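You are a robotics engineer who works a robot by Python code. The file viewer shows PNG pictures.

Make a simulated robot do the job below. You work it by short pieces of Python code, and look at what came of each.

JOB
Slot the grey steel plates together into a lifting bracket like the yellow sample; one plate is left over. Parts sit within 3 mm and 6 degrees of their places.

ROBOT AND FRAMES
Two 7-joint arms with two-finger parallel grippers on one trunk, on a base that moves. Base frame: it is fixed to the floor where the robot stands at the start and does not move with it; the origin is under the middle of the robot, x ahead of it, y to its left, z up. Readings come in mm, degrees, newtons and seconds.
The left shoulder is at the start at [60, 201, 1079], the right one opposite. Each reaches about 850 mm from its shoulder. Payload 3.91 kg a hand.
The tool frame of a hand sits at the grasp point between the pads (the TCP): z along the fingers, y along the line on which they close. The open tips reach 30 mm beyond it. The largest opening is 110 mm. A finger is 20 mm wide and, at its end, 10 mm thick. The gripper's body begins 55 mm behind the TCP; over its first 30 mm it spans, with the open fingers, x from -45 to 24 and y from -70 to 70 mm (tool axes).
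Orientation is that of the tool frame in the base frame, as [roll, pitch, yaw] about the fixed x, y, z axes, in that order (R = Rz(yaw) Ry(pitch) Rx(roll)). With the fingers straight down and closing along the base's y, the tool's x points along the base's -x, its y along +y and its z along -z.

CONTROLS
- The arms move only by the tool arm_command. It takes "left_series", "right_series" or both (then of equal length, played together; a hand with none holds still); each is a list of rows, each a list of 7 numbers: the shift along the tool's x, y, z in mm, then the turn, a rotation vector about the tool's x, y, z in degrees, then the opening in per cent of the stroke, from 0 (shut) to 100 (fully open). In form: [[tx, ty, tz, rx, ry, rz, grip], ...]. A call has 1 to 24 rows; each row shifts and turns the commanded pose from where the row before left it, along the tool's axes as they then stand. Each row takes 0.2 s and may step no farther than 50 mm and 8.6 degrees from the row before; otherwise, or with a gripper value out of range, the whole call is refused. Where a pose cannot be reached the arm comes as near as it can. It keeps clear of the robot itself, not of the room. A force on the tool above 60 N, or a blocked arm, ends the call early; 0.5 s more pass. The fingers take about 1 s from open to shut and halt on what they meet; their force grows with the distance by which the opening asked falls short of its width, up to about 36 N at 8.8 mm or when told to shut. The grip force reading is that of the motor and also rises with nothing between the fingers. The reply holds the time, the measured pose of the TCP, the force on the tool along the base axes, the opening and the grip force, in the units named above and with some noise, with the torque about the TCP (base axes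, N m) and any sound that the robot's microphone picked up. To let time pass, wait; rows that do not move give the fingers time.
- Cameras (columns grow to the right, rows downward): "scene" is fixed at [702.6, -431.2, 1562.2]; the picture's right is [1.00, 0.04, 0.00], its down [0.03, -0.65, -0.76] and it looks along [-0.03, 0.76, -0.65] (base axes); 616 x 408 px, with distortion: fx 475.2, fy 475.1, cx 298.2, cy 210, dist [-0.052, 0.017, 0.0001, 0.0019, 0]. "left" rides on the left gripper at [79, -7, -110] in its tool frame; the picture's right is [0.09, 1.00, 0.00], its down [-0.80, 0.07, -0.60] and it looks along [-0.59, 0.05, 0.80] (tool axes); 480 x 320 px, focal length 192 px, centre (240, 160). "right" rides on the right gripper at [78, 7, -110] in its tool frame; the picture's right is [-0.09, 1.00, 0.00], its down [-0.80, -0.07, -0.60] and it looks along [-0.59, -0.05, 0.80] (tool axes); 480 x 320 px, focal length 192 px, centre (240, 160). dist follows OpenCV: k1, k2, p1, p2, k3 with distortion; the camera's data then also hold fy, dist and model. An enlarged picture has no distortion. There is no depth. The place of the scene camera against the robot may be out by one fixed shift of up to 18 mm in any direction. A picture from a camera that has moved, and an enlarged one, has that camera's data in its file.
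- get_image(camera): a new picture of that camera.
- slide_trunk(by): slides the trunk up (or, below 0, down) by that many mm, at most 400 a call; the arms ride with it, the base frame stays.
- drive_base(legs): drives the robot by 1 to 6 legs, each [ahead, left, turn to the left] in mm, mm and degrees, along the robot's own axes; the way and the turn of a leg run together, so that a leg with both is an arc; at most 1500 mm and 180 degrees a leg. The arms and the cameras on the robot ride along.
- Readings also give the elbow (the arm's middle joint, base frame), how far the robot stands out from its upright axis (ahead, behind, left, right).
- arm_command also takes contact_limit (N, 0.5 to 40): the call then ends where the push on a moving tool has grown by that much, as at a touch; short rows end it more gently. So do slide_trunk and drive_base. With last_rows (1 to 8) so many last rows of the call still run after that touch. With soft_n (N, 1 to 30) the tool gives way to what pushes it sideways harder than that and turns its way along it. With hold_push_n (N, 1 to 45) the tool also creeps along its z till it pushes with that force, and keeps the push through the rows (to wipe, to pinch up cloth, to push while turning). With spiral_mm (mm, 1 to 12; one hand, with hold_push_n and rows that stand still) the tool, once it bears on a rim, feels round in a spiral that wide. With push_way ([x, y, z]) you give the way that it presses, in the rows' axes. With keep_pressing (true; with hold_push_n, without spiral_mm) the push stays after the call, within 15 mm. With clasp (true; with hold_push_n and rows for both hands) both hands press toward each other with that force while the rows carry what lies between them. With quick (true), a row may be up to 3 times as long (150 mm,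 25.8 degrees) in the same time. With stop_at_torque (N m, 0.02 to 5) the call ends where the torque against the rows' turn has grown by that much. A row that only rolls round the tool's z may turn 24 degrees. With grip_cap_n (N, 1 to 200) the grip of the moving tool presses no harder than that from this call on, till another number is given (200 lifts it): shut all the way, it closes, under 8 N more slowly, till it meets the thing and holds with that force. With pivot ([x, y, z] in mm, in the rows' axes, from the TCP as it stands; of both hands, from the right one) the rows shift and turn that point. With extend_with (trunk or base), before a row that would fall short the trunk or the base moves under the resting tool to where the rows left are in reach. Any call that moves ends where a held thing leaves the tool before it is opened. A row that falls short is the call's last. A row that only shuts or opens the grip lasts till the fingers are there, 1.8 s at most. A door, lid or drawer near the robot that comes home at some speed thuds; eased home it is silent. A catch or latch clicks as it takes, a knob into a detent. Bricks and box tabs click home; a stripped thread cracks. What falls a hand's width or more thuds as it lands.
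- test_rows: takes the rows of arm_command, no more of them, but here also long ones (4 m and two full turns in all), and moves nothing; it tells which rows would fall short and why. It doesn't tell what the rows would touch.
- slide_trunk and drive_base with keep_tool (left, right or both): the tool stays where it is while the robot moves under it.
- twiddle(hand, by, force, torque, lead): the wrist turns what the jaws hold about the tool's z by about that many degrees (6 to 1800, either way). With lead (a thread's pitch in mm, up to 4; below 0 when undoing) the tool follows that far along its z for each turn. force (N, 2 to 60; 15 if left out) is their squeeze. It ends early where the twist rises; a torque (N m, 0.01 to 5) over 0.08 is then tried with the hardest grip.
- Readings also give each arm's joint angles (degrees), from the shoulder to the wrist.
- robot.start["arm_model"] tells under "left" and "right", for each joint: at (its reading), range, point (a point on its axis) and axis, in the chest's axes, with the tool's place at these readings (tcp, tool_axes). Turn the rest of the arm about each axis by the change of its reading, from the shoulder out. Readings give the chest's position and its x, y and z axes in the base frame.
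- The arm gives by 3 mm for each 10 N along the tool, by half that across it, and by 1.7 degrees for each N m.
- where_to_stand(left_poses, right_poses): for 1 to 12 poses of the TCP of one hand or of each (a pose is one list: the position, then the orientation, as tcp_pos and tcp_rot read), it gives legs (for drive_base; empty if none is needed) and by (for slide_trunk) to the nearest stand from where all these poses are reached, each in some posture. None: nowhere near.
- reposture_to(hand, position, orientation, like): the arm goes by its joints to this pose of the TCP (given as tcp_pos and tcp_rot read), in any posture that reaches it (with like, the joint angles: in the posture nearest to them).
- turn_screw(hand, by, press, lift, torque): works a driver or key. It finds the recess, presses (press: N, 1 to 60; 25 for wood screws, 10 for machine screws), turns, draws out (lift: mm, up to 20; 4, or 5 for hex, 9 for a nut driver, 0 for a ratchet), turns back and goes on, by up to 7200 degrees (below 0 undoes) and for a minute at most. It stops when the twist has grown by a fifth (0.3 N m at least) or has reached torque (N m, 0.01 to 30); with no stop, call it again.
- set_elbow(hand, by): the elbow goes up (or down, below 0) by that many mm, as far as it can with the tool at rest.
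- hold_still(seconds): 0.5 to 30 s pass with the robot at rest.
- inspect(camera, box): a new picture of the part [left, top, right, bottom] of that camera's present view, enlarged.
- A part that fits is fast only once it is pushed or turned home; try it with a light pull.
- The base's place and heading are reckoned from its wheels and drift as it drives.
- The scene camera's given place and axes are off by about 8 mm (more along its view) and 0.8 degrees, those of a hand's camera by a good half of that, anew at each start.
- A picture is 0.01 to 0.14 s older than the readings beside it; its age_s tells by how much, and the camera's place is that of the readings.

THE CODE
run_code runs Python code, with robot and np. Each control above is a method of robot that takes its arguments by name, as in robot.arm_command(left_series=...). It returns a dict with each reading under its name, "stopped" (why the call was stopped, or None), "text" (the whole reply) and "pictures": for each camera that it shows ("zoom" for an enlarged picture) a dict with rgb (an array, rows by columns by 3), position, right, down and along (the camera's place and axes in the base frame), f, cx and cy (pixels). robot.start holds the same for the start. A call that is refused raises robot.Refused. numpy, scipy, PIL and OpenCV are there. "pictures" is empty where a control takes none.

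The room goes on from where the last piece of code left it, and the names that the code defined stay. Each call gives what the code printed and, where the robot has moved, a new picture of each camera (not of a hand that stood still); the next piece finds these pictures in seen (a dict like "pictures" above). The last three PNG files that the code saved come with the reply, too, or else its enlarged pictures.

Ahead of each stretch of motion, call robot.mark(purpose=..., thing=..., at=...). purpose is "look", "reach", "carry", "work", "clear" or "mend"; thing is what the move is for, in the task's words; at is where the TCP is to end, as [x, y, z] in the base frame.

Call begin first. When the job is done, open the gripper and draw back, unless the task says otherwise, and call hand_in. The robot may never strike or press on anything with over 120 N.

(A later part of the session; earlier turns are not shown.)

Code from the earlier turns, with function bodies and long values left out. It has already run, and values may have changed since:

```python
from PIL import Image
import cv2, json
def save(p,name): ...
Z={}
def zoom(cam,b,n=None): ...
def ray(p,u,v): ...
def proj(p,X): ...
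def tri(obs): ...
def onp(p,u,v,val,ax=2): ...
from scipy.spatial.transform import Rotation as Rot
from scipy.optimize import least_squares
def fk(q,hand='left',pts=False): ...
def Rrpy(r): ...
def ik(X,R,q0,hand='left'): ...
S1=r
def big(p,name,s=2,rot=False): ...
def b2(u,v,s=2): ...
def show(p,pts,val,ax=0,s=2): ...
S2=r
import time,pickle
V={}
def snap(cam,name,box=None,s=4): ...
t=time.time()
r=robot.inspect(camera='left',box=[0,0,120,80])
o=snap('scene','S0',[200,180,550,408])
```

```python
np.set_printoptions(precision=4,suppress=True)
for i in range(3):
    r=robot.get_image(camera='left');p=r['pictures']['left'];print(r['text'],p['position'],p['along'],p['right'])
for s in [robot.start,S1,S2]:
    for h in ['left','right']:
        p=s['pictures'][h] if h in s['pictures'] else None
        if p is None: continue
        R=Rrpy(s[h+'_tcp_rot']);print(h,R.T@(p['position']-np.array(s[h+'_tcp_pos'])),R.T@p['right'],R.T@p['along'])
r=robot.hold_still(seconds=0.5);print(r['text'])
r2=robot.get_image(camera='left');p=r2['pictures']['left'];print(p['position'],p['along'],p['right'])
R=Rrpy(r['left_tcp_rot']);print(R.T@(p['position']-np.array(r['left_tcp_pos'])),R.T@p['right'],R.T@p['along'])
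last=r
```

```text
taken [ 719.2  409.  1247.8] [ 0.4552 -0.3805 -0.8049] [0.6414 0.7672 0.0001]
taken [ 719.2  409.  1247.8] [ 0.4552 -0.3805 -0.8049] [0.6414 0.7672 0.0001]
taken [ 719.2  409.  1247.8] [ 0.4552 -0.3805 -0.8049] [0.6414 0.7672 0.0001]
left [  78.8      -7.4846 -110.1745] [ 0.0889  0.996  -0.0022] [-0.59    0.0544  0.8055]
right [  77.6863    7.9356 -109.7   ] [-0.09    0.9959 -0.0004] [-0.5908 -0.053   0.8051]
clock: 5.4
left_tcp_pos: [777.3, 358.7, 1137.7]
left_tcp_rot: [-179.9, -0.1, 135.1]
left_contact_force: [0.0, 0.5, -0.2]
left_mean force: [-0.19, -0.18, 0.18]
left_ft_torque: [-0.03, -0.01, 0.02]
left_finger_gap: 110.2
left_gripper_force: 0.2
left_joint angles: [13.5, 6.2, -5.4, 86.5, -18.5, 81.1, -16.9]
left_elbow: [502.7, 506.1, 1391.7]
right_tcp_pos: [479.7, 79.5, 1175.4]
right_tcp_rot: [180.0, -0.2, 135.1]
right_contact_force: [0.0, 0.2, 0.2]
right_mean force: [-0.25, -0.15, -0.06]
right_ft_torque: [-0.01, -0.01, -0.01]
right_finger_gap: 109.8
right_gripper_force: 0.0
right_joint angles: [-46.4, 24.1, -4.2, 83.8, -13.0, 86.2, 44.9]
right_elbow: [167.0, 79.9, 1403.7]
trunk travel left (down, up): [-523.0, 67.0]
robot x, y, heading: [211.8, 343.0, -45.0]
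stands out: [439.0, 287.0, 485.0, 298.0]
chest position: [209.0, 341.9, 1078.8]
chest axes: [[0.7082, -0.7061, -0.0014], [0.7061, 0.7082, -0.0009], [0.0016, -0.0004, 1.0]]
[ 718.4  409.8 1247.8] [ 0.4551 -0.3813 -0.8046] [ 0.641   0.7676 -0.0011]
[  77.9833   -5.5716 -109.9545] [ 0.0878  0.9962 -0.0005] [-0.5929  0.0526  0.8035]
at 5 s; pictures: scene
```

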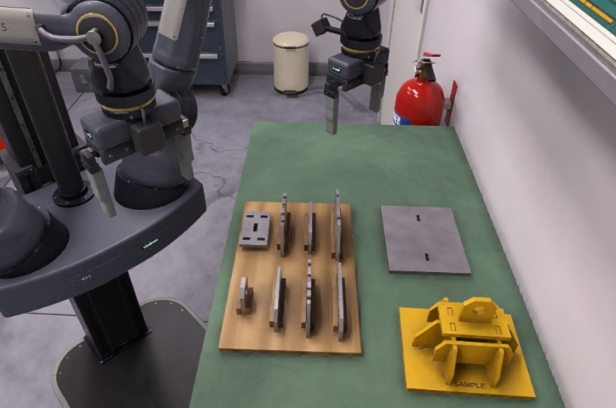

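```python
np.set_printoptions(precision=2,suppress=True)
rows=[]
for i in range(8):
    r=robot.hold_still(seconds=0.5);p=robot.get_image(camera='left')['pictures']['left']
    Rc=np.c_[p['right'],p['down'],p['along']]
    x,R=fk(r['left_joint angles']);C=np.array(r['chest axes']).T
    rows.append(np.r_[r['left_tcp_pos'],(np.array(r['left_tcp_rot'])+[0,180,0])%360,p['position'],Rot.from_matrix(Rc).as_euler('xyz',degrees=True),C@x+r['chest position']])
rows=np.array(rows);np.set_printoptions(linewidth=200);print(rows);print(rows.mean(0));print(rows.std(0))
m=rows.mean(0);R=Rrpy(m[3:6]-[0,180,0]);print(R.T@(m[6:9]-m[:3]))
```

```text
[[ 777.3   358.9  1137.6   180.1   179.9   135.1   718.4   410.   1247.8   143.58    0.07   50.15  775.93  360.19 1138.47]
 [ 777.3   358.9  1137.6   180.1   179.9   135.1   718.4   410.   1247.8   143.59    0.07   50.15  775.89  360.15 1138.47]
 [ 777.3   358.8  1137.6   180.1   179.9   135.1   718.4   409.9  1247.8   143.59    0.07   50.14  775.89  360.15 1138.47]
 [ 777.3   358.8  1137.6   180.1   179.9   135.1   718.4   409.9  1247.8   143.59    0.07   50.14  775.89  360.15 1138.47]
 [ 777.3   358.8  1137.6   180.1   179.9   135.1   718.4   409.9  1247.8   143.59    0.07   50.14  775.89  360.15 1138.47]
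 [ 777.3   358.8  1137.6   180.1   179.9   135.1   718.4   409.9  1247.8   143.58    0.07   50.14  775.89  360.15 1138.47]
 [ 777.3   358.8  1137.6   180.1   179.9   135.1   718.4   409.9  1247.8   143.58    0.07   50.14  775.89  360.15 1138.47]
 [ 777.3   358.8  1137.6   180.1   179.9   135.1   718.4   409.9  1247.8   143.59    0.07   50.14  775.89  360.15 1138.47]]
[ 777.3   358.83 1137.6   180.1   179.9   135.1   718.4   409.93 1247.8   143.59    0.07   50.14  775.89  360.16 1138.47]
[0.   0.04 0.   0.   0.   0.   0.   0.04 0.   0.   0.   0.   0.01 0.01 0.  ]
[  77.98   -5.57 -110.05]
at 9 s; pictures: scene
```

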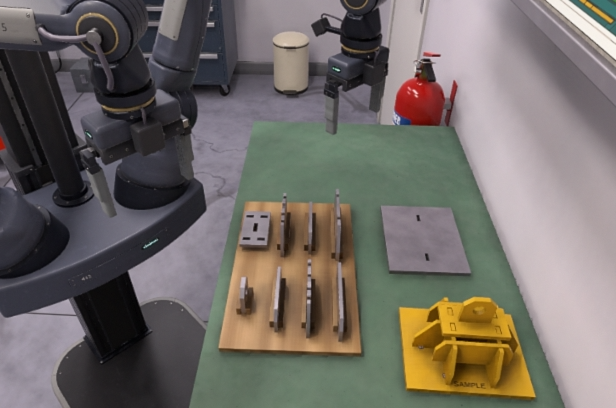

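```python
from scipy.spatial.transform import Slerp
last=r;LOG=[]
def pose(h='left',r=None):
    r=r or last;return np.array(r[h+'_tcp_pos'],float),Rrpy(r[h+'_tcp_rot'])
def tag(name,h='left'):
    V[name]['tcp']=pose(h);X,R=pose(h);V[name]['gap']=last[h+'_finger_gap']
    print(name,'cam in tool',R.T@(V[name]['position']-X),'along',1000*R.T@V[name]['along'],'right',1000*R.T@V[name]['right'])
snap('left','L0',[20,0,340,190]);tag('L0');snap('right','R0',[240,0,480,190]);tag('R0','right')
def path_rows(h,pts,R1,gap,n=None,vmax=38,rot_span=(0,1),grip_span=(0,0.7),blend=25,start=None,gap0=None):
    X0,R0=start or pose(h);P=[X0]+[np.array(p,float) for p in pts]
    D=[P[0]]
    for i in range(1,len(P)-1):
        a,b,c=P[i-1],P[i],P[i+1];ra=min(blend,np.linalg.norm(a-b)/2);rc=min(blend,np.linalg.norm(c-b)/2)
        A=b+(a-b)/np.linalg.norm(a-b)*ra;C=b+(c-b)/np.linalg.norm(c-b)*rc
        D+=[(1-t)**2*A+2*t*(1-t)*b+t*t*C for t in np.linspace(0,1,9)]
    D=np.array(D+[P[-1]]);s=np.r_[0,np.cumsum(np.linalg.norm(np.diff(D,axis=0),axis=1))];L=s[-1]
    ang=np.degrees(Rot.from_matrix(R0.T@R1).magnitude());sl=Slerp([0,1],Rot.from_matrix([R0,R1]))
    nn=n or max(2,int(np.ceil(np.sqrt(L/4))))
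    while True:
        t=np.arange(1,nn+1)/nn;u=0.35*t+0.65*(t*t*(3-2*t))
        rows=[];X,R=X0,R0
        for ui in u:
            Xn=np.array([np.interp(ui*L,s,D[:,k]) for k in range(3)]);Rn=sl(np.clip((ui-rot_span[0])/(rot_span[1]-rot_span[0]),0,1)).as_matrix()
            rows.append(list(R.T@(Xn-X))+list(Rot.from_matrix(R.T@Rn).as_rotvec(degrees=True))+[gap/1.1]);X,R=Xn,Rn
        A=np.array(rows)
        if n or nn>=24 or (np.linalg.norm(A[:,:3],axis=1).max()<=vmax and np.linalg.norm(A[:,3:6],axis=1).max()<=8.4): return A.tolist()
        nn+=1
def rep(r,h='left'):
    print('t',r['clock'],'stop',r['stopped'],'pos',r[h+'_tcp_pos'],'rot',r[h+'_tcp_rot'],'F',r[h+'_contact_force'],r.get(h+'_mean force',''),'T',r[h+'_ft_torque'],'gap',r[h+'_finger_gap'],r[h+'_gripper_force'])
    ex=[k for k in r if k not in robot.start and 'mean force' not in k]
    if ex: print({k:r[k] for k in ex})
def cmd(**k):
    global last
    last=robot.arm_command(**k);LOG.append({a:b for a,b in last.items() if a!='pictures'});rep(last);return last
def still(s=0.5):
    global last
    last=robot.hold_still(seconds=s);rep(last);return last
def Ry_(yaw): return Rrpy([180,0,yaw])
lr=path_rows('left',[[757,320,1050]],Ry_(90),34)
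rr=path_rows('right',[[410,0,1175]],Ry_(155),110,n=len(lr))
print(len(lr),robot.test_rows(left_series=lr,right_series=rr)['text'])
robot.mark(purpose='reach',thing='grey steel plate (spine)',at=[757,320,1050])
cmd(left_series=lr,right_series=rr);still()
snap('left','L1');tag('L1');snap('right','R1',[240,0,480,260]);tag('R1','right')
```

```text
L0 cam in tool [  77.98   -5.57 -110.05] along [-592.78   52.56  803.58] right [ 87.92 996.19  -0.39]
R0 cam in tool [  78.65    6.43 -109.53] along [-593.29  -52.23  803.23] right [-86.52 996.23   0.8 ]
8 every row is in reach
t 12.1 stop None pos [755.8, 320.3, 1050.3] rot [-179.9, -0.1, 90.2] F [-1.3, -0.5, 0.3]  T [0.01, -0.02, 0.01] gap 34.0 0.0
{"left joints allow a turn about the tool's z of": [120.0, -230.0], "right joints allow a turn about the tool's z of": [160.0, -190.0]}
t 12.6 stop None pos [756.0, 320.2, 1050.3] rot [-179.9, -0.1, 90.2] F [-0.4, -0.4, 0.0] [0.02, 0.13, -0.21] T [-0.01, -0.03, -0.03] gap 34.0 0.0
L1 cam in tool [  78.22   -7.22 -111.05] along [-593.79   53.23  802.87] right [ 87.32 996.21  -1.59]
R1 cam in tool [  78.79    7.53 -108.8 ] along [-591.29  -53.74  804.7 ] right [-90.38 995.93   0.1 ]
at 13 s; pictures: scene, right, left, R0.png, L1.png, R1.png
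```

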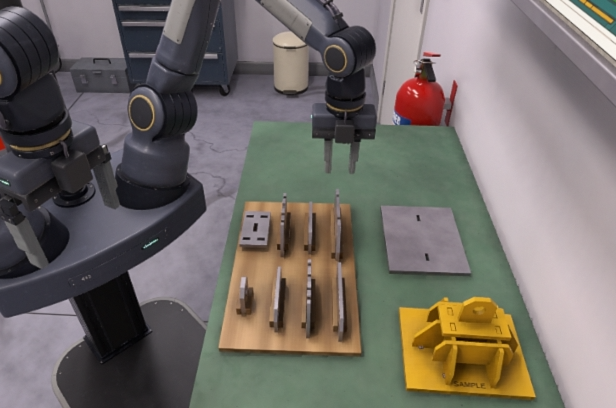

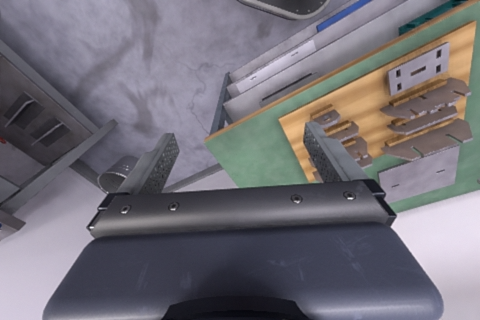

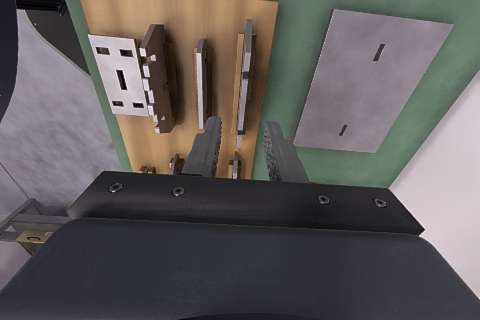

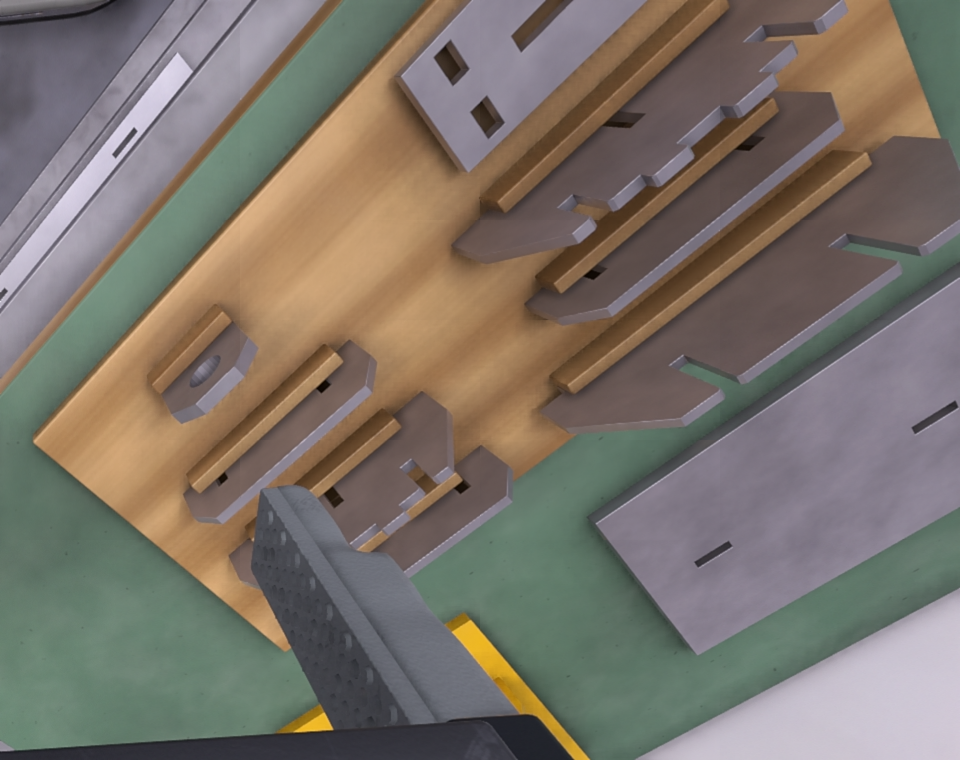

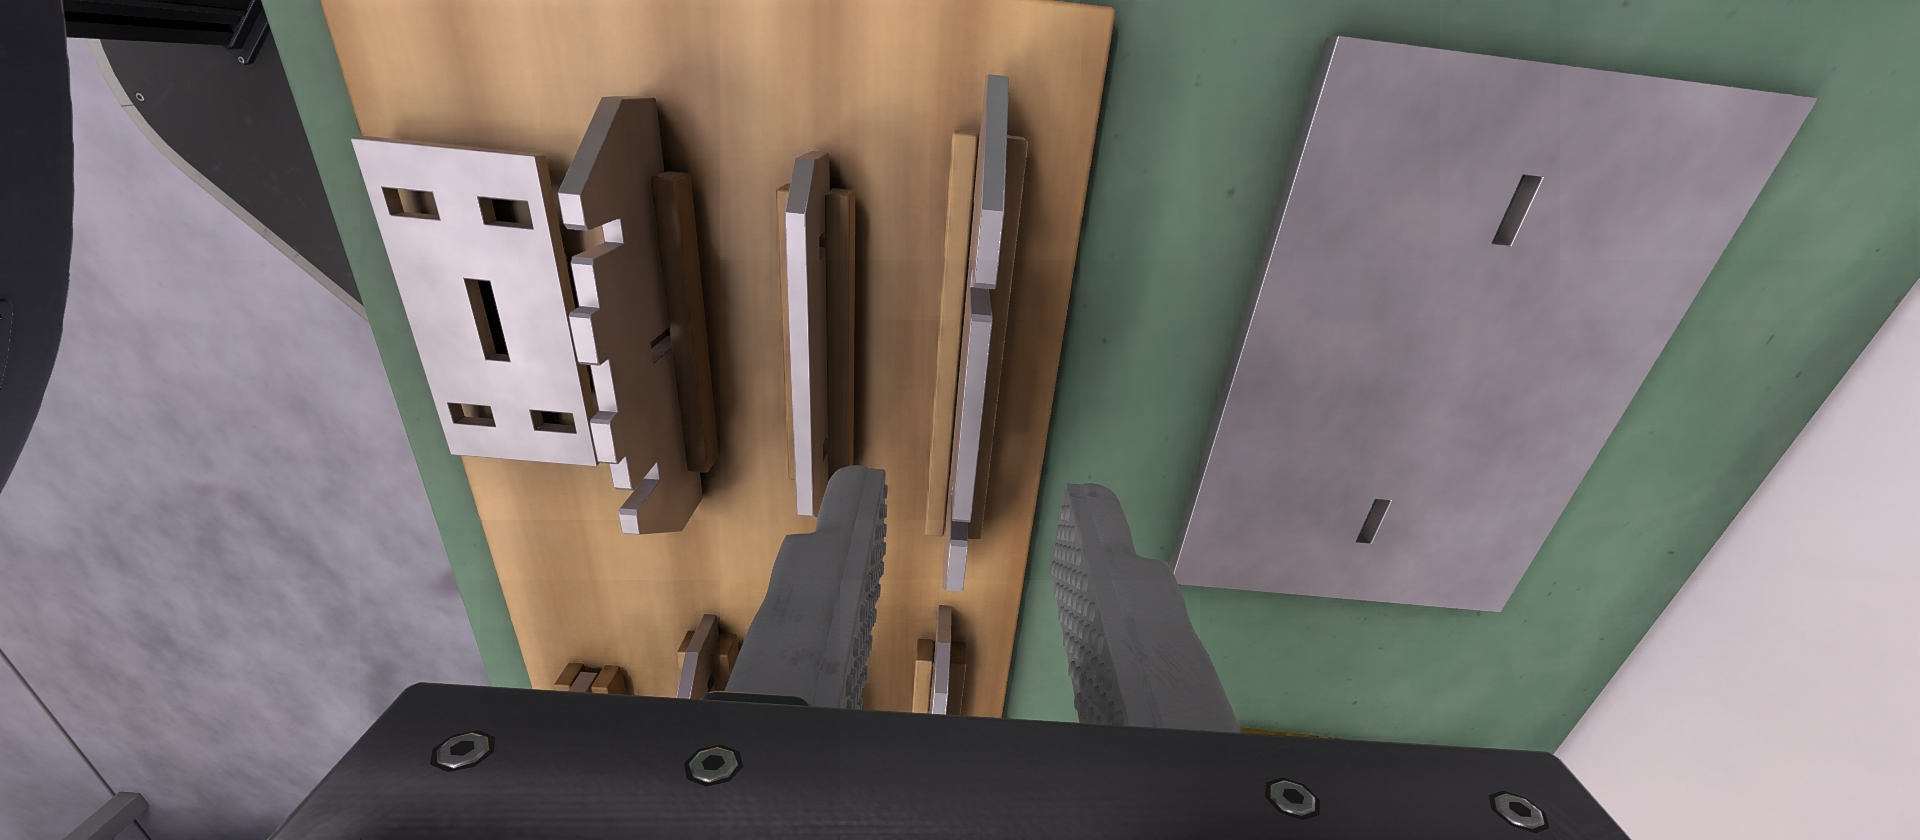

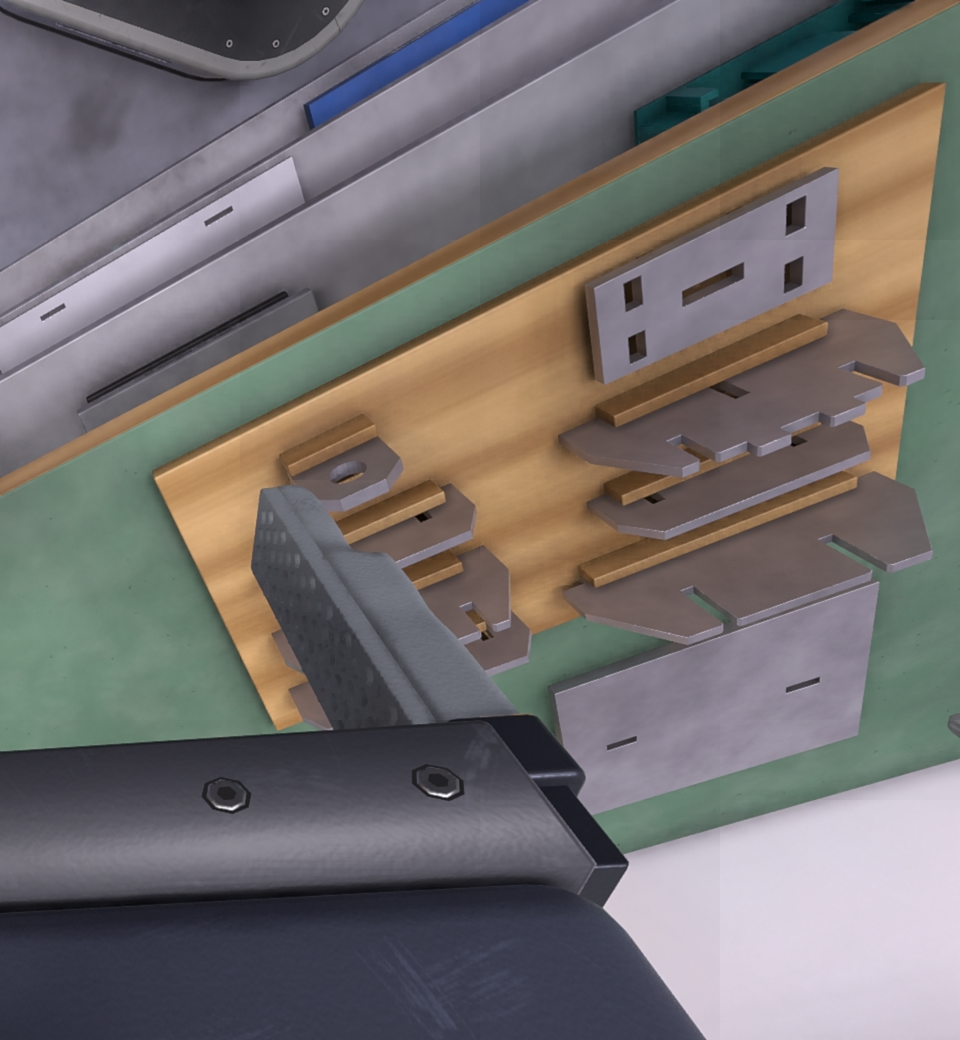

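```python
OBS={
'B00':dict(S0=(757,362),L1=(1174,584),L0=(789,566),R1=(555,693),R0=(595,523)),
'B10':dict(S0=(1088,374),L1=(1502,612),R0=(699,654)),
'B11':dict(S0=(1006,111),L1=(1817,98),R1=(858,735)),
'B01':dict(S0=(723,102),L1=(1338,37),L0=(1086,342),R1=(879,583)),
's0':dict(S0=(909.5,309),L1=(1374,521),L0=(925,618),R0=(713,554),R1=(622,743)),
's1':dict(S0=(874.5,152.5),L1=(1518,210),L0=(1097,504.5),R0=(935,418),R1=(803,686)),
'C00':dict(S0=(157,257),L1=(451,454),R1=(594,288),R0=(399,77)),
'C10':dict(S0=(267,261),L1=(592,465),R1=(604,383),R0=(467,171),L0=(437,124)),
'C11':dict(S0=(282,127),L1=(535,155),R1=(832,283)),
'C01':dict(S0=(179,125),L1=(351,138),R1=(838,169)),
'K00':dict(S0=(72,676),L0=(84,371),R0=(34,440),R1=(155,479)),
'K11':dict(S0=(600,97),L0=(1002,216),L1=(1114,8)),
'K01':dict(S0=(181,86),R1=(944,85)),
'K10':dict(S0=(646,695),R0=(286,651),R1=(277,729)),
'P0':dict(R1=(686,638),R0=(683,422),S0=(549,171),L1=(946,589)),
'P1':dict(R1=(930,552),L1=(981,209),S0=(544,36)),
'F0':dict(R1=(683,476),R0=(582,243),S0=(335,178),L1=(639,533),L0=(457,217)),
'F1':dict(R1=(925,378),S0=(345,53),L1=(581,195)),
'T0':dict(R1=(666,539),R0=(612,317),S0=(446,210),L1=(814,516),L0=(597,321)),
'T1':dict(R1=(871,460),R0=(845,127),S0=(448,87),L1=(805,213),L0=(761,144)),
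}
def camRt(v):
    R=np.c_[v['right'],v['down'],v['along']];U,_,W=np.linalg.svd(R);return U@W,np.array(v['position'],float)
def corr(v,m,d=np.zeros(6)):
    R,t=camRt(v);t=t+R@m[:3]+d[:3];R=Rot.from_rotvec(np.radians(d[3:6])).as_matrix()@R@Rot.from_rotvec(np.radians(m[3:6])).as_matrix()
    o=dict(v);o.update(position=t,right=R[:,0],down=R[:,1],along=R[:,2],f=v['f']*(1+(m[6] if len(m)>6 else 0)/100));return o
names=list(OBS);views=['S0','L0','L1','R0','R1'];cams=['scene','left','right']
X0=np.array([tri([(V[k],*q) for k,q in OBS[n].items()])[0] for n in names])
def unpack(x):
    M={c:x[7*i:7*i+7] for i,c in enumerate(cams)};D={v:x[21+6*i:27+6*i] for i,v in enumerate(views)};return M,D,x[21+6*len(views):].reshape(-1,3)
def res(x):
    M,D,X=unpack(x);C={v:corr(V[v],M[V[v]['cam']],D[v]) for v in views};r=[]
    for i,n in enumerate(names):
        for k,q in OBS[n].items(): r+=list((proj(C[k],X[i])-q)/1.0)
    r+=list(M['scene']/[10,10,12,.8,.8,.8,.3])+list(M['left']/[3,3,3,.4,.4,.4,.3])+list(M['right']/[3,3,3,.4,.4,.4,.3])
    for v in views: r+=list(D[v]/[.4,.4,.4,.07,.07,.07])
    return np.array(r)
s=least_squares(res,np.r_[np.zeros(21+6*len(views)),X0.ravel()],loss='soft_l1')
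M,D,X=unpack(s.x);print(M);print(D);i=0
for n,x in zip(names,X):
    k=2*len(OBS[n]);print(n,x,np.round(s.fun[i:i+k],1));i+=k
print('sd',np.sqrt(np.diag(np.linalg.inv(s.jac.T@s.jac)))[7:14])
```

```text
{'scene': array([ 0.03,  2.44,  9.24, -0.02,  0.4 ,  0.2 ,  0.09]), 'left': array([-1.26,  1.1 ,  4.44,  0.4 , -0.21,  0.07,  0.24]), 'right': array([ 1.48, -0.81, -9.51,  0.01, -0.07, -0.3 , -0.06])}
{'S0': array([-0.  ,  0.  , -0.01, -0.  , -0.  , -0.  ]), 'L0': array([-0.03,  0.01,  0.23, -0.02, -0.01, -0.05]), 'L1': array([-0.01, -0.07, -0.27,  0.03,  0.  ,  0.04]), 'R0': array([-0.01,  0.19, -0.18,  0.04,  0.02, -0.01]), 'R1': array([ 0.04, -0.13,  0.23, -0.03, -0.03,  0.02])}
B00 [861.17 215.82 854.68] [ 1.3 -0.  -2.9 -1.4 -0.7  0.5 -0.3  0.6  0.7 -0.1]
B10 [1021.81  214.13  854.71] [-0.2 -0.4  0.2 -0.5 -1.1  1. ]
B11 [1023.55  414.47  853.86] [-0.5  0.1  0.3  0.  -0.4 -0.1]
B01 [863.32 415.9  854.32] [ 0.4  0.1  0.1 -0.2 -1.   0.4  0.3 -0.7]
s0 [941.85 254.9  854.67] [-0.1 -0.  -0.1  0.1  0.3  0.1  0.2  0.  -0.3 -0. ]
s1 [943.28 375.41 854.36] [ 0.3 -0.2 -0.2  0.2  0.2  0.3  0.1 -0.1 -0.  -0.6]
C00 [559.07 259.24 872.96] [-0.7  0.4 -0.1  0.  -0.6  0.5  1.4 -0.3]
C10 [614.62 259.62 872.35] [-1.5 -0.4  4.1 -0.5 -0.3  0.5  0.3  0.1 -0.7 -0.2]
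C11 [615.14 363.64 872.52] [ 0.8 -0.2  0.1  0.4  0.2 -1.7]
C01 [558.78 363.17 872.43] [ 1.4  0.  -0.   0.4  0.1 -1. ]
K00 [552.65  25.51 856.77] [-0.1 -0.2  0.   0.   0.6  0.7 -0.5 -0.9]
K11 [792.26 416.44 855.38] [-0.8  0.1  1.3  0.2 -0.1  0.3]
K01 [551.93 413.76 858.16] [-0.1  0.2  0.1  0.1]
K10 [793.36  25.45 856.23] [-0.1  0.1 -0.2 -0.5  0.3  0.7]
P0 [754.84 255.04 937.59] [ 3.7  0.6 -0.2 -4.3  0.4  7.5 -0.   0.6]
P1 [755.04 368.57 935.56] [ 1.1 -1.1  0.4  0.4 -0.3  0.7]
F0 [650.59 262.04 927.99] [ 1.5  2.3 -1.4 -0.4 -0.5  0.1  0.9  0.3  0.1 -0.7]
F1 [650.32 361.71 927.17] [-1.1  1.2  0.1 -0.4 -0.5 -0.5]
T0 [705.53 263.21 907.68] [-1.   1.5 -0.  -0.5  0.  -0.4 -0.9 -0.2  0.5  0.3]
T1 [705.37 359.98 907.18] [-0.3 -0.3 -0.1  2.7  0.3 -0.7 -0.2 -0.5 -0.1 -0.3]
sd [1.35 2.27 3.57 0.23 0.21 0.21 0.35]
at 13 s; pictures: none, as the robot has not moved
```

```python
def crop(v,c,r=40,s=6,grid=10):
    if isinstance(v,str): v=V[v]
    rx,ry=(r,r) if np.isscalar(r) else r
    x0,y0=int(c[0])-rx,int(c[1])-ry
    M=np.array([[s,0,-x0*s],[0,s,-y0*s]],float);a=cv2.warpAffine(v['rgb'],M,(2*rx*s,2*ry*s),flags=cv2.INTER_CUBIC)
    for x in range(-(-x0//grid)*grid,x0+2*rx,grid):
        cv2.line(a,((x-x0)*s,0),((x-x0)*s,6),(255,255,0));cv2.putText(a,str(x),((x-x0)*s-12,17),0,.35,(255,255,0))
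    for y in range(-(-y0//grid)*grid,y0+2*ry,grid):
        cv2.line(a,(0,(y-y0)*s),(6,(y-y0)*s),(255,255,0));cv2.putText(a,str(y),(8,(y-y0)*s+4),0,.35,(255,255,0))
    return a
def sv(a,n='c.png'): Image.fromarray(a).save(n)
snap('right','Rf',[120,100,360,180]);tag('Rf','right')
sv(np.vstack([np.hstack([crop('L0',(590,510),80,4,20),crop('L0',(1180,550),80,4,20)]),np.hstack([crop('Rf',(210,180),80,4,20),crop('Rf',(760,140),80,4,20)])]))
```

```text
Rf cam in tool [  78.79    7.53 -108.8 ] along [-591.29  -53.74  804.7 ] right [-90.38 995.93   0.1 ]
at 13 s; pictures: Rf.png, c.png
```

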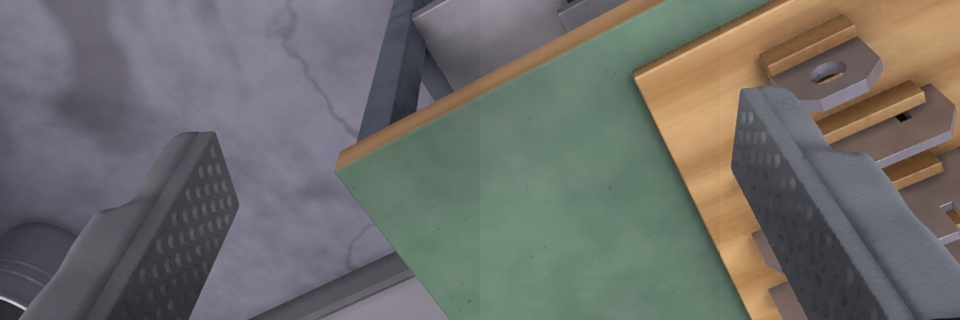

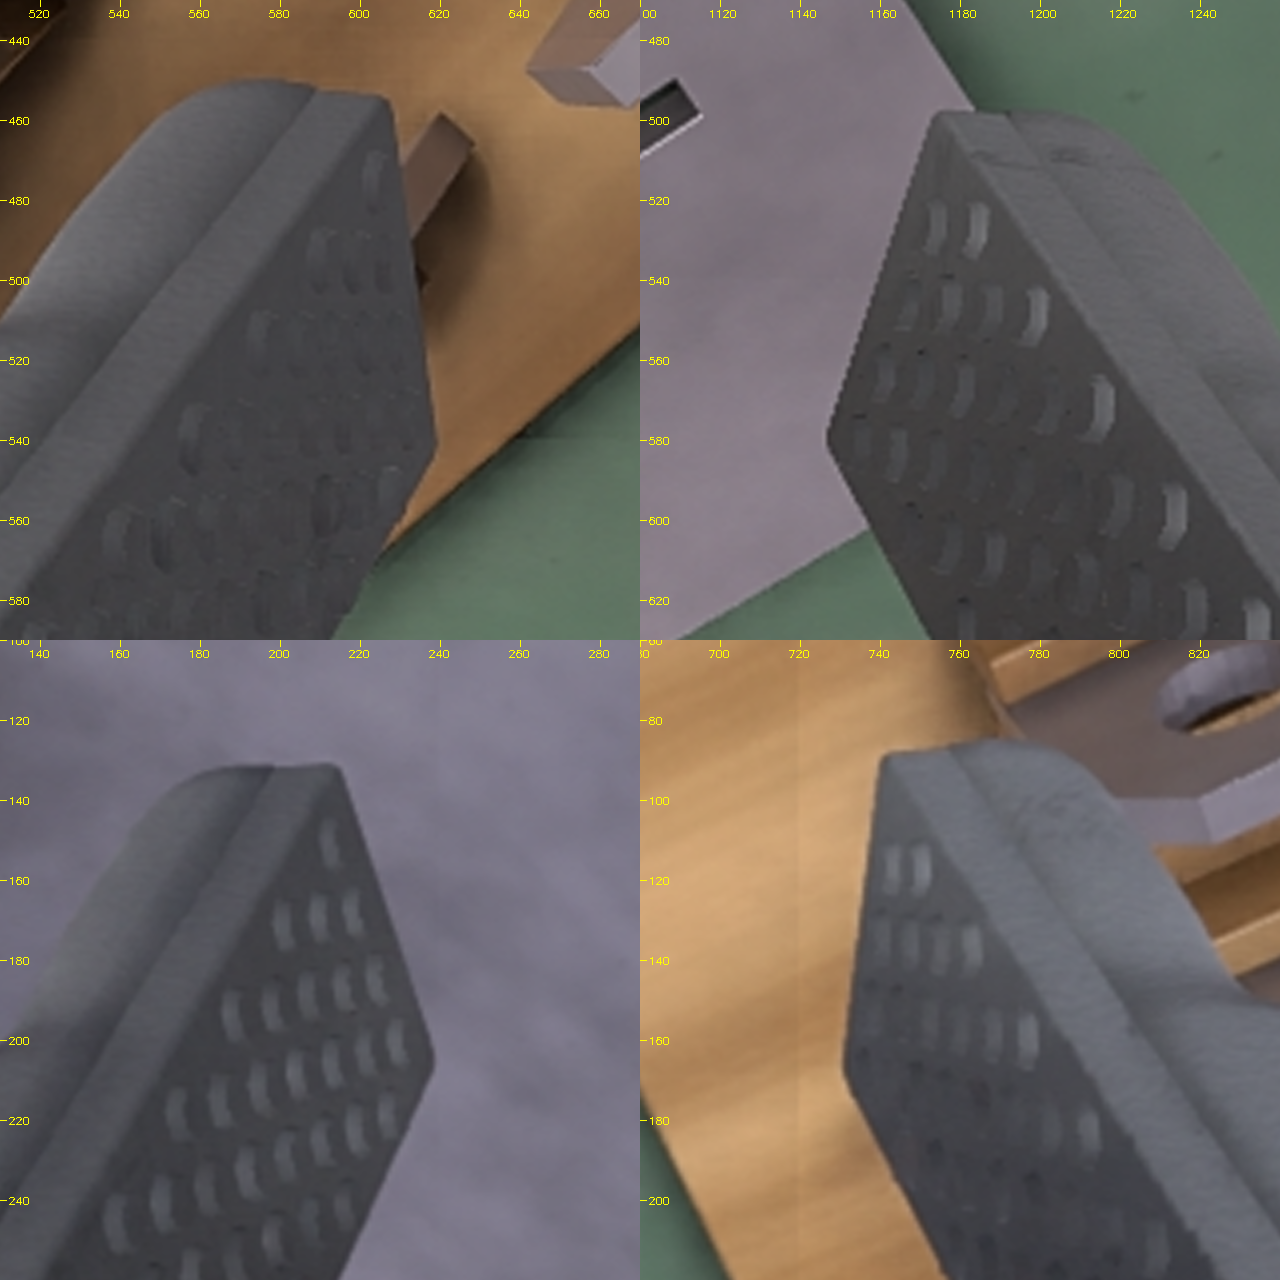

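```python
FP={'L0':[((607.5,454),-1,1),((619.5,542),-1,-1),((1173,497),1,1),((1146,580),1,-1)],'Rf':[((215,130.5),-1,1),((239,205),-1,-1),((740,88.5),1,1),((730.5,167),1,-1)]}
NOM={'left':(np.array([78.6,-7.1,-110.3]),np.array([.0885,.996,-.0012]),np.array([-.5915,.053,.8045])),'right':(np.array([78.4,7.2,-109.6]),np.array([-.089,.996,0]),np.array([-.5915,-.053,.8045]))}
def toolcam(v):
    p,r,a=NOM[v['cam']];o=dict(v);o.update(position=p,right=r,along=a,down=np.cross(a,r));return o
for k in FP:
    for m in [np.zeros(7),M[V[k]['cam']]]:
        c=corr(toolcam(V[k]),m)
        print(k,[onp(c,*q,55*sy,1) for q,sy,sx in FP[k]])
```

```text
L0 [array([ 14.12, -55.  ,  32.57]), array([ -5.82, -55.  ,  32.97]), array([18.42, 55.  , 24.64]), array([ 0.03, 55.  , 23.91])]
L0 [array([ 13.41, -55.  ,  31.56]), array([ -5.82, -55.  ,  31.93]), array([13.87, 55.  , 31.72]), array([-5.06, 55.  , 31.24])]
Rf [array([  6.74, -55.  ,  33.25]), array([-11.88, -55.  ,  32.89]), array([ 4.42, 55.  , 37.65]), array([-14.64,  55.  ,  37.61])]
Rf [array([ 10.81, -55.  ,  29.72]), array([ -8.41, -55.  ,  29.52]), array([13.52, 55.  , 25.31]), array([-4.72, 55.  , 25.08])]
at 13 s; pictures: none, as the robot has not moved
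```

```python
OBS['P0']=dict(R1=(686,638),R0=(683,422),L1=(946,589))
def fres(M):
    r=[]
    for k in FP:
        c=corr(toolcam(V[k]),M[V[k]['cam']])
        for q,sy,sx in FP[k]: r+=list((proj(c,[9.5*sx,55*sy,30])-q)/3.0)
    return r
def res2(x):
    M,D,X=unpack(x);r=list(res(x))+fres(M)
    for g in [['B00','B10','B11','B01','s0','s1'],['C00','C10','C11','C01'],['K00','K11','K01','K10'],['P0','P1'],['F0','F1'],['T0','T1']]:
        z=np.array([X[names.index(n),2] for n in g]);r+=list((z-z.mean())/.2)
    return np.array(r)
s=least_squares(res2,np.r_[np.zeros(21+6*len(views)),X0.ravel()],loss='soft_l1')
M,D,X=unpack(s.x);print(M);print(D);i=0
for n,x in zip(names,X):
    k=2*len(OBS[n]);print(n,x,np.round(s.fun[i:i+k],1));i+=k
print(np.array(fres(M))*3)
print('sd',np.sqrt(np.diag(np.linalg.inv(s.jac.T@s.jac)))[7:14])
C={v:corr(V[v],M[V[v]['cam']],D[v]) for v in views}
pf=corr(Z['p_far'],M['right']);pn=corr(Z['p_near'],M['right']);pc=corr(Z['p_cap'],M['right'])
print('spine R1');show(C['R1'],[(566,591),(686,638),(722,627),(683,590),(695,586),(736,622),(870,572),(819,540),(832,535),(886,566),(930,552),(912,490),(872,472)],X[names.index('P1'),0],0,1)
print('rib');show(pf,[(173,107),(153,146),(202,200),(235,197),(266,193),(313,203),(371,197),(437,192),(494,187),(548,169),(577,167),(612,165),(683,104),(674,65),(401,132),(428,129),(252,157),(573,131)],645)
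print('tie');show(pf,[(246,284),(232,328),(264,360),(615,334),(653,298),(645,253),(308,315),(332,313),(552,297),(575,295)],700)
print('spine');show(pf,[(197,462),(186,505),(254,586),(321,581),(332,511),(353,510),(346,579),(565,564),(566,494),(590,492),(593,562),(662,558),(745,468),(735,423)],755)
print('cap');show(C['L1'],[(381,186),(431,190),(440,220),(390,216),(477,197),(533,230),(464,278),(491,280),(510,361),(485,359),(448,402),(495,427),(530,409),(576,433)],X[names.index('C00'),2],2,1)
print('slots');show(C['L1'],[(1523,174),(1544,177),(1512,245),(1492,243),(1375,499),(1392,500),(1371,543),(1356,542)],X[names.index('s0'),2],2,1)
sv(np.hstack([crop('L0',(200,300),100,3,20),crop('R0',(205,365),100,3,20)]));big(Z['p_lug'],'d.png')
```

```text
{'scene': array([-5.92,  3.97, 11.94,  0.09,  0.8 ,  0.12,  0.11]), 'left': array([-1.95,  5.99,  5.6 ,  0.71, -0.17,  0.23,  0.22]), 'right': array([ 0.17,  0.24, -6.5 ,  0.06,  0.12, -0.05, -0.14])}
{'S0': array([-0.01,  0.  , -0.01,  0.  , -0.  , -0.  ]), 'L0': array([-0.64, -0.28,  0.24, -0.07,  0.02, -0.09]), 'L1': array([ 0.43,  0.15, -0.52,  0.1 , -0.05,  0.07]), 'R0': array([ 0.01,  0.2 , -0.07,  0.06,  0.02, -0.01]), 'R1': array([ 0.04, -0.1 ,  0.21, -0.04, -0.04,  0.02])}
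B00 [861.   214.14 857.58] [ 1.3 -0.  -3.4 -0.8 -1.1  0.6 -0.   0.7  0.9 -0.1]
B10 [1021.12  212.4   857.63] [-0.2 -0.2  0.3 -0.6 -1.   0.6]
B11 [1023.53  411.67  857.6 ] [-0.6  0.   0.3  0.  -0.4  0.2]
B01 [863.92 413.3  857.61] [ 0.2 -0.   0.2 -0.3 -1.2  0.4  0.2 -0.6]
s0 [941.57 252.99 857.61] [-0.1  0.2 -0.3  0.1  0.4  0.3  0.3 -0.2 -0.1  0. ]
s1 [943.45 372.89 857.63] [ 0.3 -0.1 -0.3 -0.   0.5  0.5  0.1 -0.2 -0.2 -0.5]
C00 [560.74 257.67 874.79] [-0.7  0.8 -0.1 -0.  -0.5  0.6  1.8 -0.3]
C10 [615.68 257.88 874.74] [-2.  -0.4  2.8 -0.  -0.   0.3  0.5 -0.1 -0.9 -0. ]
C11 [616.61 361.49 874.82] [ 0.3 -0.1  0.4  0.2 -0.1 -1.8]
C01 [560.54 361.05 874.79] [ 0.7 -0.2  0.1  0.3  0.  -0.9]
K00 [553.46  25.24 858.94] [-0.3 -0.1  0.4 -0.1  0.2  1.1 -0.2 -0.8]
K11 [793.06 413.87 858.89] [-1.2 -0.6  0.7  0.3 -0.   0.3]
K01 [554.49 413.01 858.95] [ 0.6  0.6 -0.  -0.4]
K10 [792.6   24.78 858.9 ] [-0.1 -0.  -0.4 -0.1  0.5  1. ]
P0 [755.67 252.21 938.46] [ 1.   0.3 -2.9 -3.5  0.7  0.3]
P1 [755.67 365.75 938.41] [ 1.4 -0.8  0.3  0.5 -0.1  0.5]
F0 [651.59 260.01 929.8 ] [ 1.5  2.2 -1.1 -0.2 -0.   0.7  0.6  0.1 -0.  -1.2]
F1 [651.56 359.09 929.74] [-0.8  1.6  0.1 -0.7 -0.5 -0.4]
T0 [706.36 261.21 909.72] [-1.1  1.5  0.2 -0.3  0.6  0.2 -1.  -0.3  0.2 -0.1]
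T1 [706.39 357.49 909.66] [-0.5 -0.2  0.3  2.9  0.4 -0.6 -0.  -0.7 -1.2 -0.3]
[ 0.85  0.56  0.2   0.63  0.02  1.65 -0.38  0.78  0.37 -0.32  0.71 -0.75 -0.79 -0.07 -1.06  0.75]
sd [0.54 0.64 0.95 0.19 0.15 0.13 0.33]
spine R1
   (566, 591) [755.67 226.83 869.07]
   (686, 638) [755.67 251.97 938.03]
   (722, 627) [755.67 269.09 939.24]
   (683, 590) [755.67 272.48 903.43]
   (695, 586) [755.67 278.58 903.78]
   (736, 622) [755.67 275.94 939.22]
   (870, 572) [755.67 339.42 937.72]
   (819, 540) [755.67 340.93 903.92]
   (832, 535) [755.67 347.26 903.81]
   (886, 566) [755.67 346.67 937.53]
   (930, 552) [755.67 365.   938.57]
   (912, 490) [755.67 392.94 893.26]
   (872, 472) [755.67 392.85 868.86]
rib
   (173, 107) [645.   242.86 869.23]
   (153, 146) [645.   243.12 898.01]
   (202, 200) [645.   262.91 936.96]
   (235, 197) [645.   270.87 936.74]
   (266, 193) [645.   278.23 935.81]
   (313, 203) [645.   290.58 944.2 ]
   (371, 197) [645.   304.22 943.39]
   (437, 192) [645.   319.8  943.57]
   (494, 187) [645.   333.19 943.31]
   (548, 169) [645.   345.86 935.02]
   (577, 167) [645.   352.76 935.23]
   (612, 165) [645.   361.04 935.74]
   (683, 104) [645.   380.46 899.19]
   (674, 65) [645.   380.21 869.12]
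   (401, 132) [645.   308.34 902.62]
   (428, 129) [645.   315.24 902.06]
   (252, 157) [645.   271.18 911.55]
   (573, 131) [645.   352.18 911.72]
tie
   (246, 284) [700.   251.95 867.17]
   (232, 328) [700.   252.27 895.16]
   (264, 360) [700.   264.35 915.69]
   (615, 334) [700.   359.4  915.92]
   (653, 298) [700.   370.67 896.46]
   (645, 253) [700.   370.01 867.18]
   (308, 315) [700.   273.35 890.67]
   (332, 313) [700.   280.2  890.57]
   (552, 297) [700.   342.63 891.09]
   (575, 295) [700.   349.1  890.94]
spine
   (197, 462) [755.   226.8  875.37]
   (186, 505) [755.   227.81 899.67]
   (254, 586) [755.   255.06 943.42]
   (321, 581) [755.   273.8  943.22]
   (332, 511) [755.   273.11 908.52]
   (353, 510) [755.   279.38 908.78]
   (346, 579) [755.   280.78 943.08]
   (565, 564) [755.   341.53 943.03]
   (566, 494) [755.   342.24 908.23]
   (590, 492) [755.   349.28 908.06]
   (593, 562) [755.   349.24 942.99]
   (662, 558) [755.   368.15 943.31]
   (745, 468) [755.   395.2  901.06]
   (735, 423) [755.   394.82 875.25]
cap
   (381, 186) [565.31 348.59 874.79]
   (431, 190) [580.93 348.84 874.79]
   (440, 220) [581.2  340.3  874.79]
   (390, 216) [565.26 340.07 874.79]
   (477, 197) [595.13 348.11 874.79]
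   (533, 230) [610.91 339.96 874.79]
   (464, 278) [584.   322.97 874.79]
   (491, 280) [593.01 323.12 874.79]
   (510, 361) [592.63 295.93 874.79]
   (485, 359) [583.8  295.87 874.79]
   (448, 402) [565.75 278.56 874.79]
   (495, 427) [580.71 270.23 874.79]
   (530, 409) [595.65 278.51 874.79]
   (576, 433) [610.98 270.5  874.79]
slots
   (1523, 174) [939.81 383.29 857.61]
   (1544, 177) [947.35 383.08 857.61]
   (1512, 245) [947.   362.27 857.61]
   (1492, 243) [939.63 362.26 857.61]
   (1375, 499) [937.92 263.2  857.61]
   (1392, 500) [945.38 263.38 857.61]
   (1371, 543) [944.7  242.41 857.61]
   (1356, 542) [937.85 242.32 857.61]
at 13 s; pictures: c.png, d.png
```

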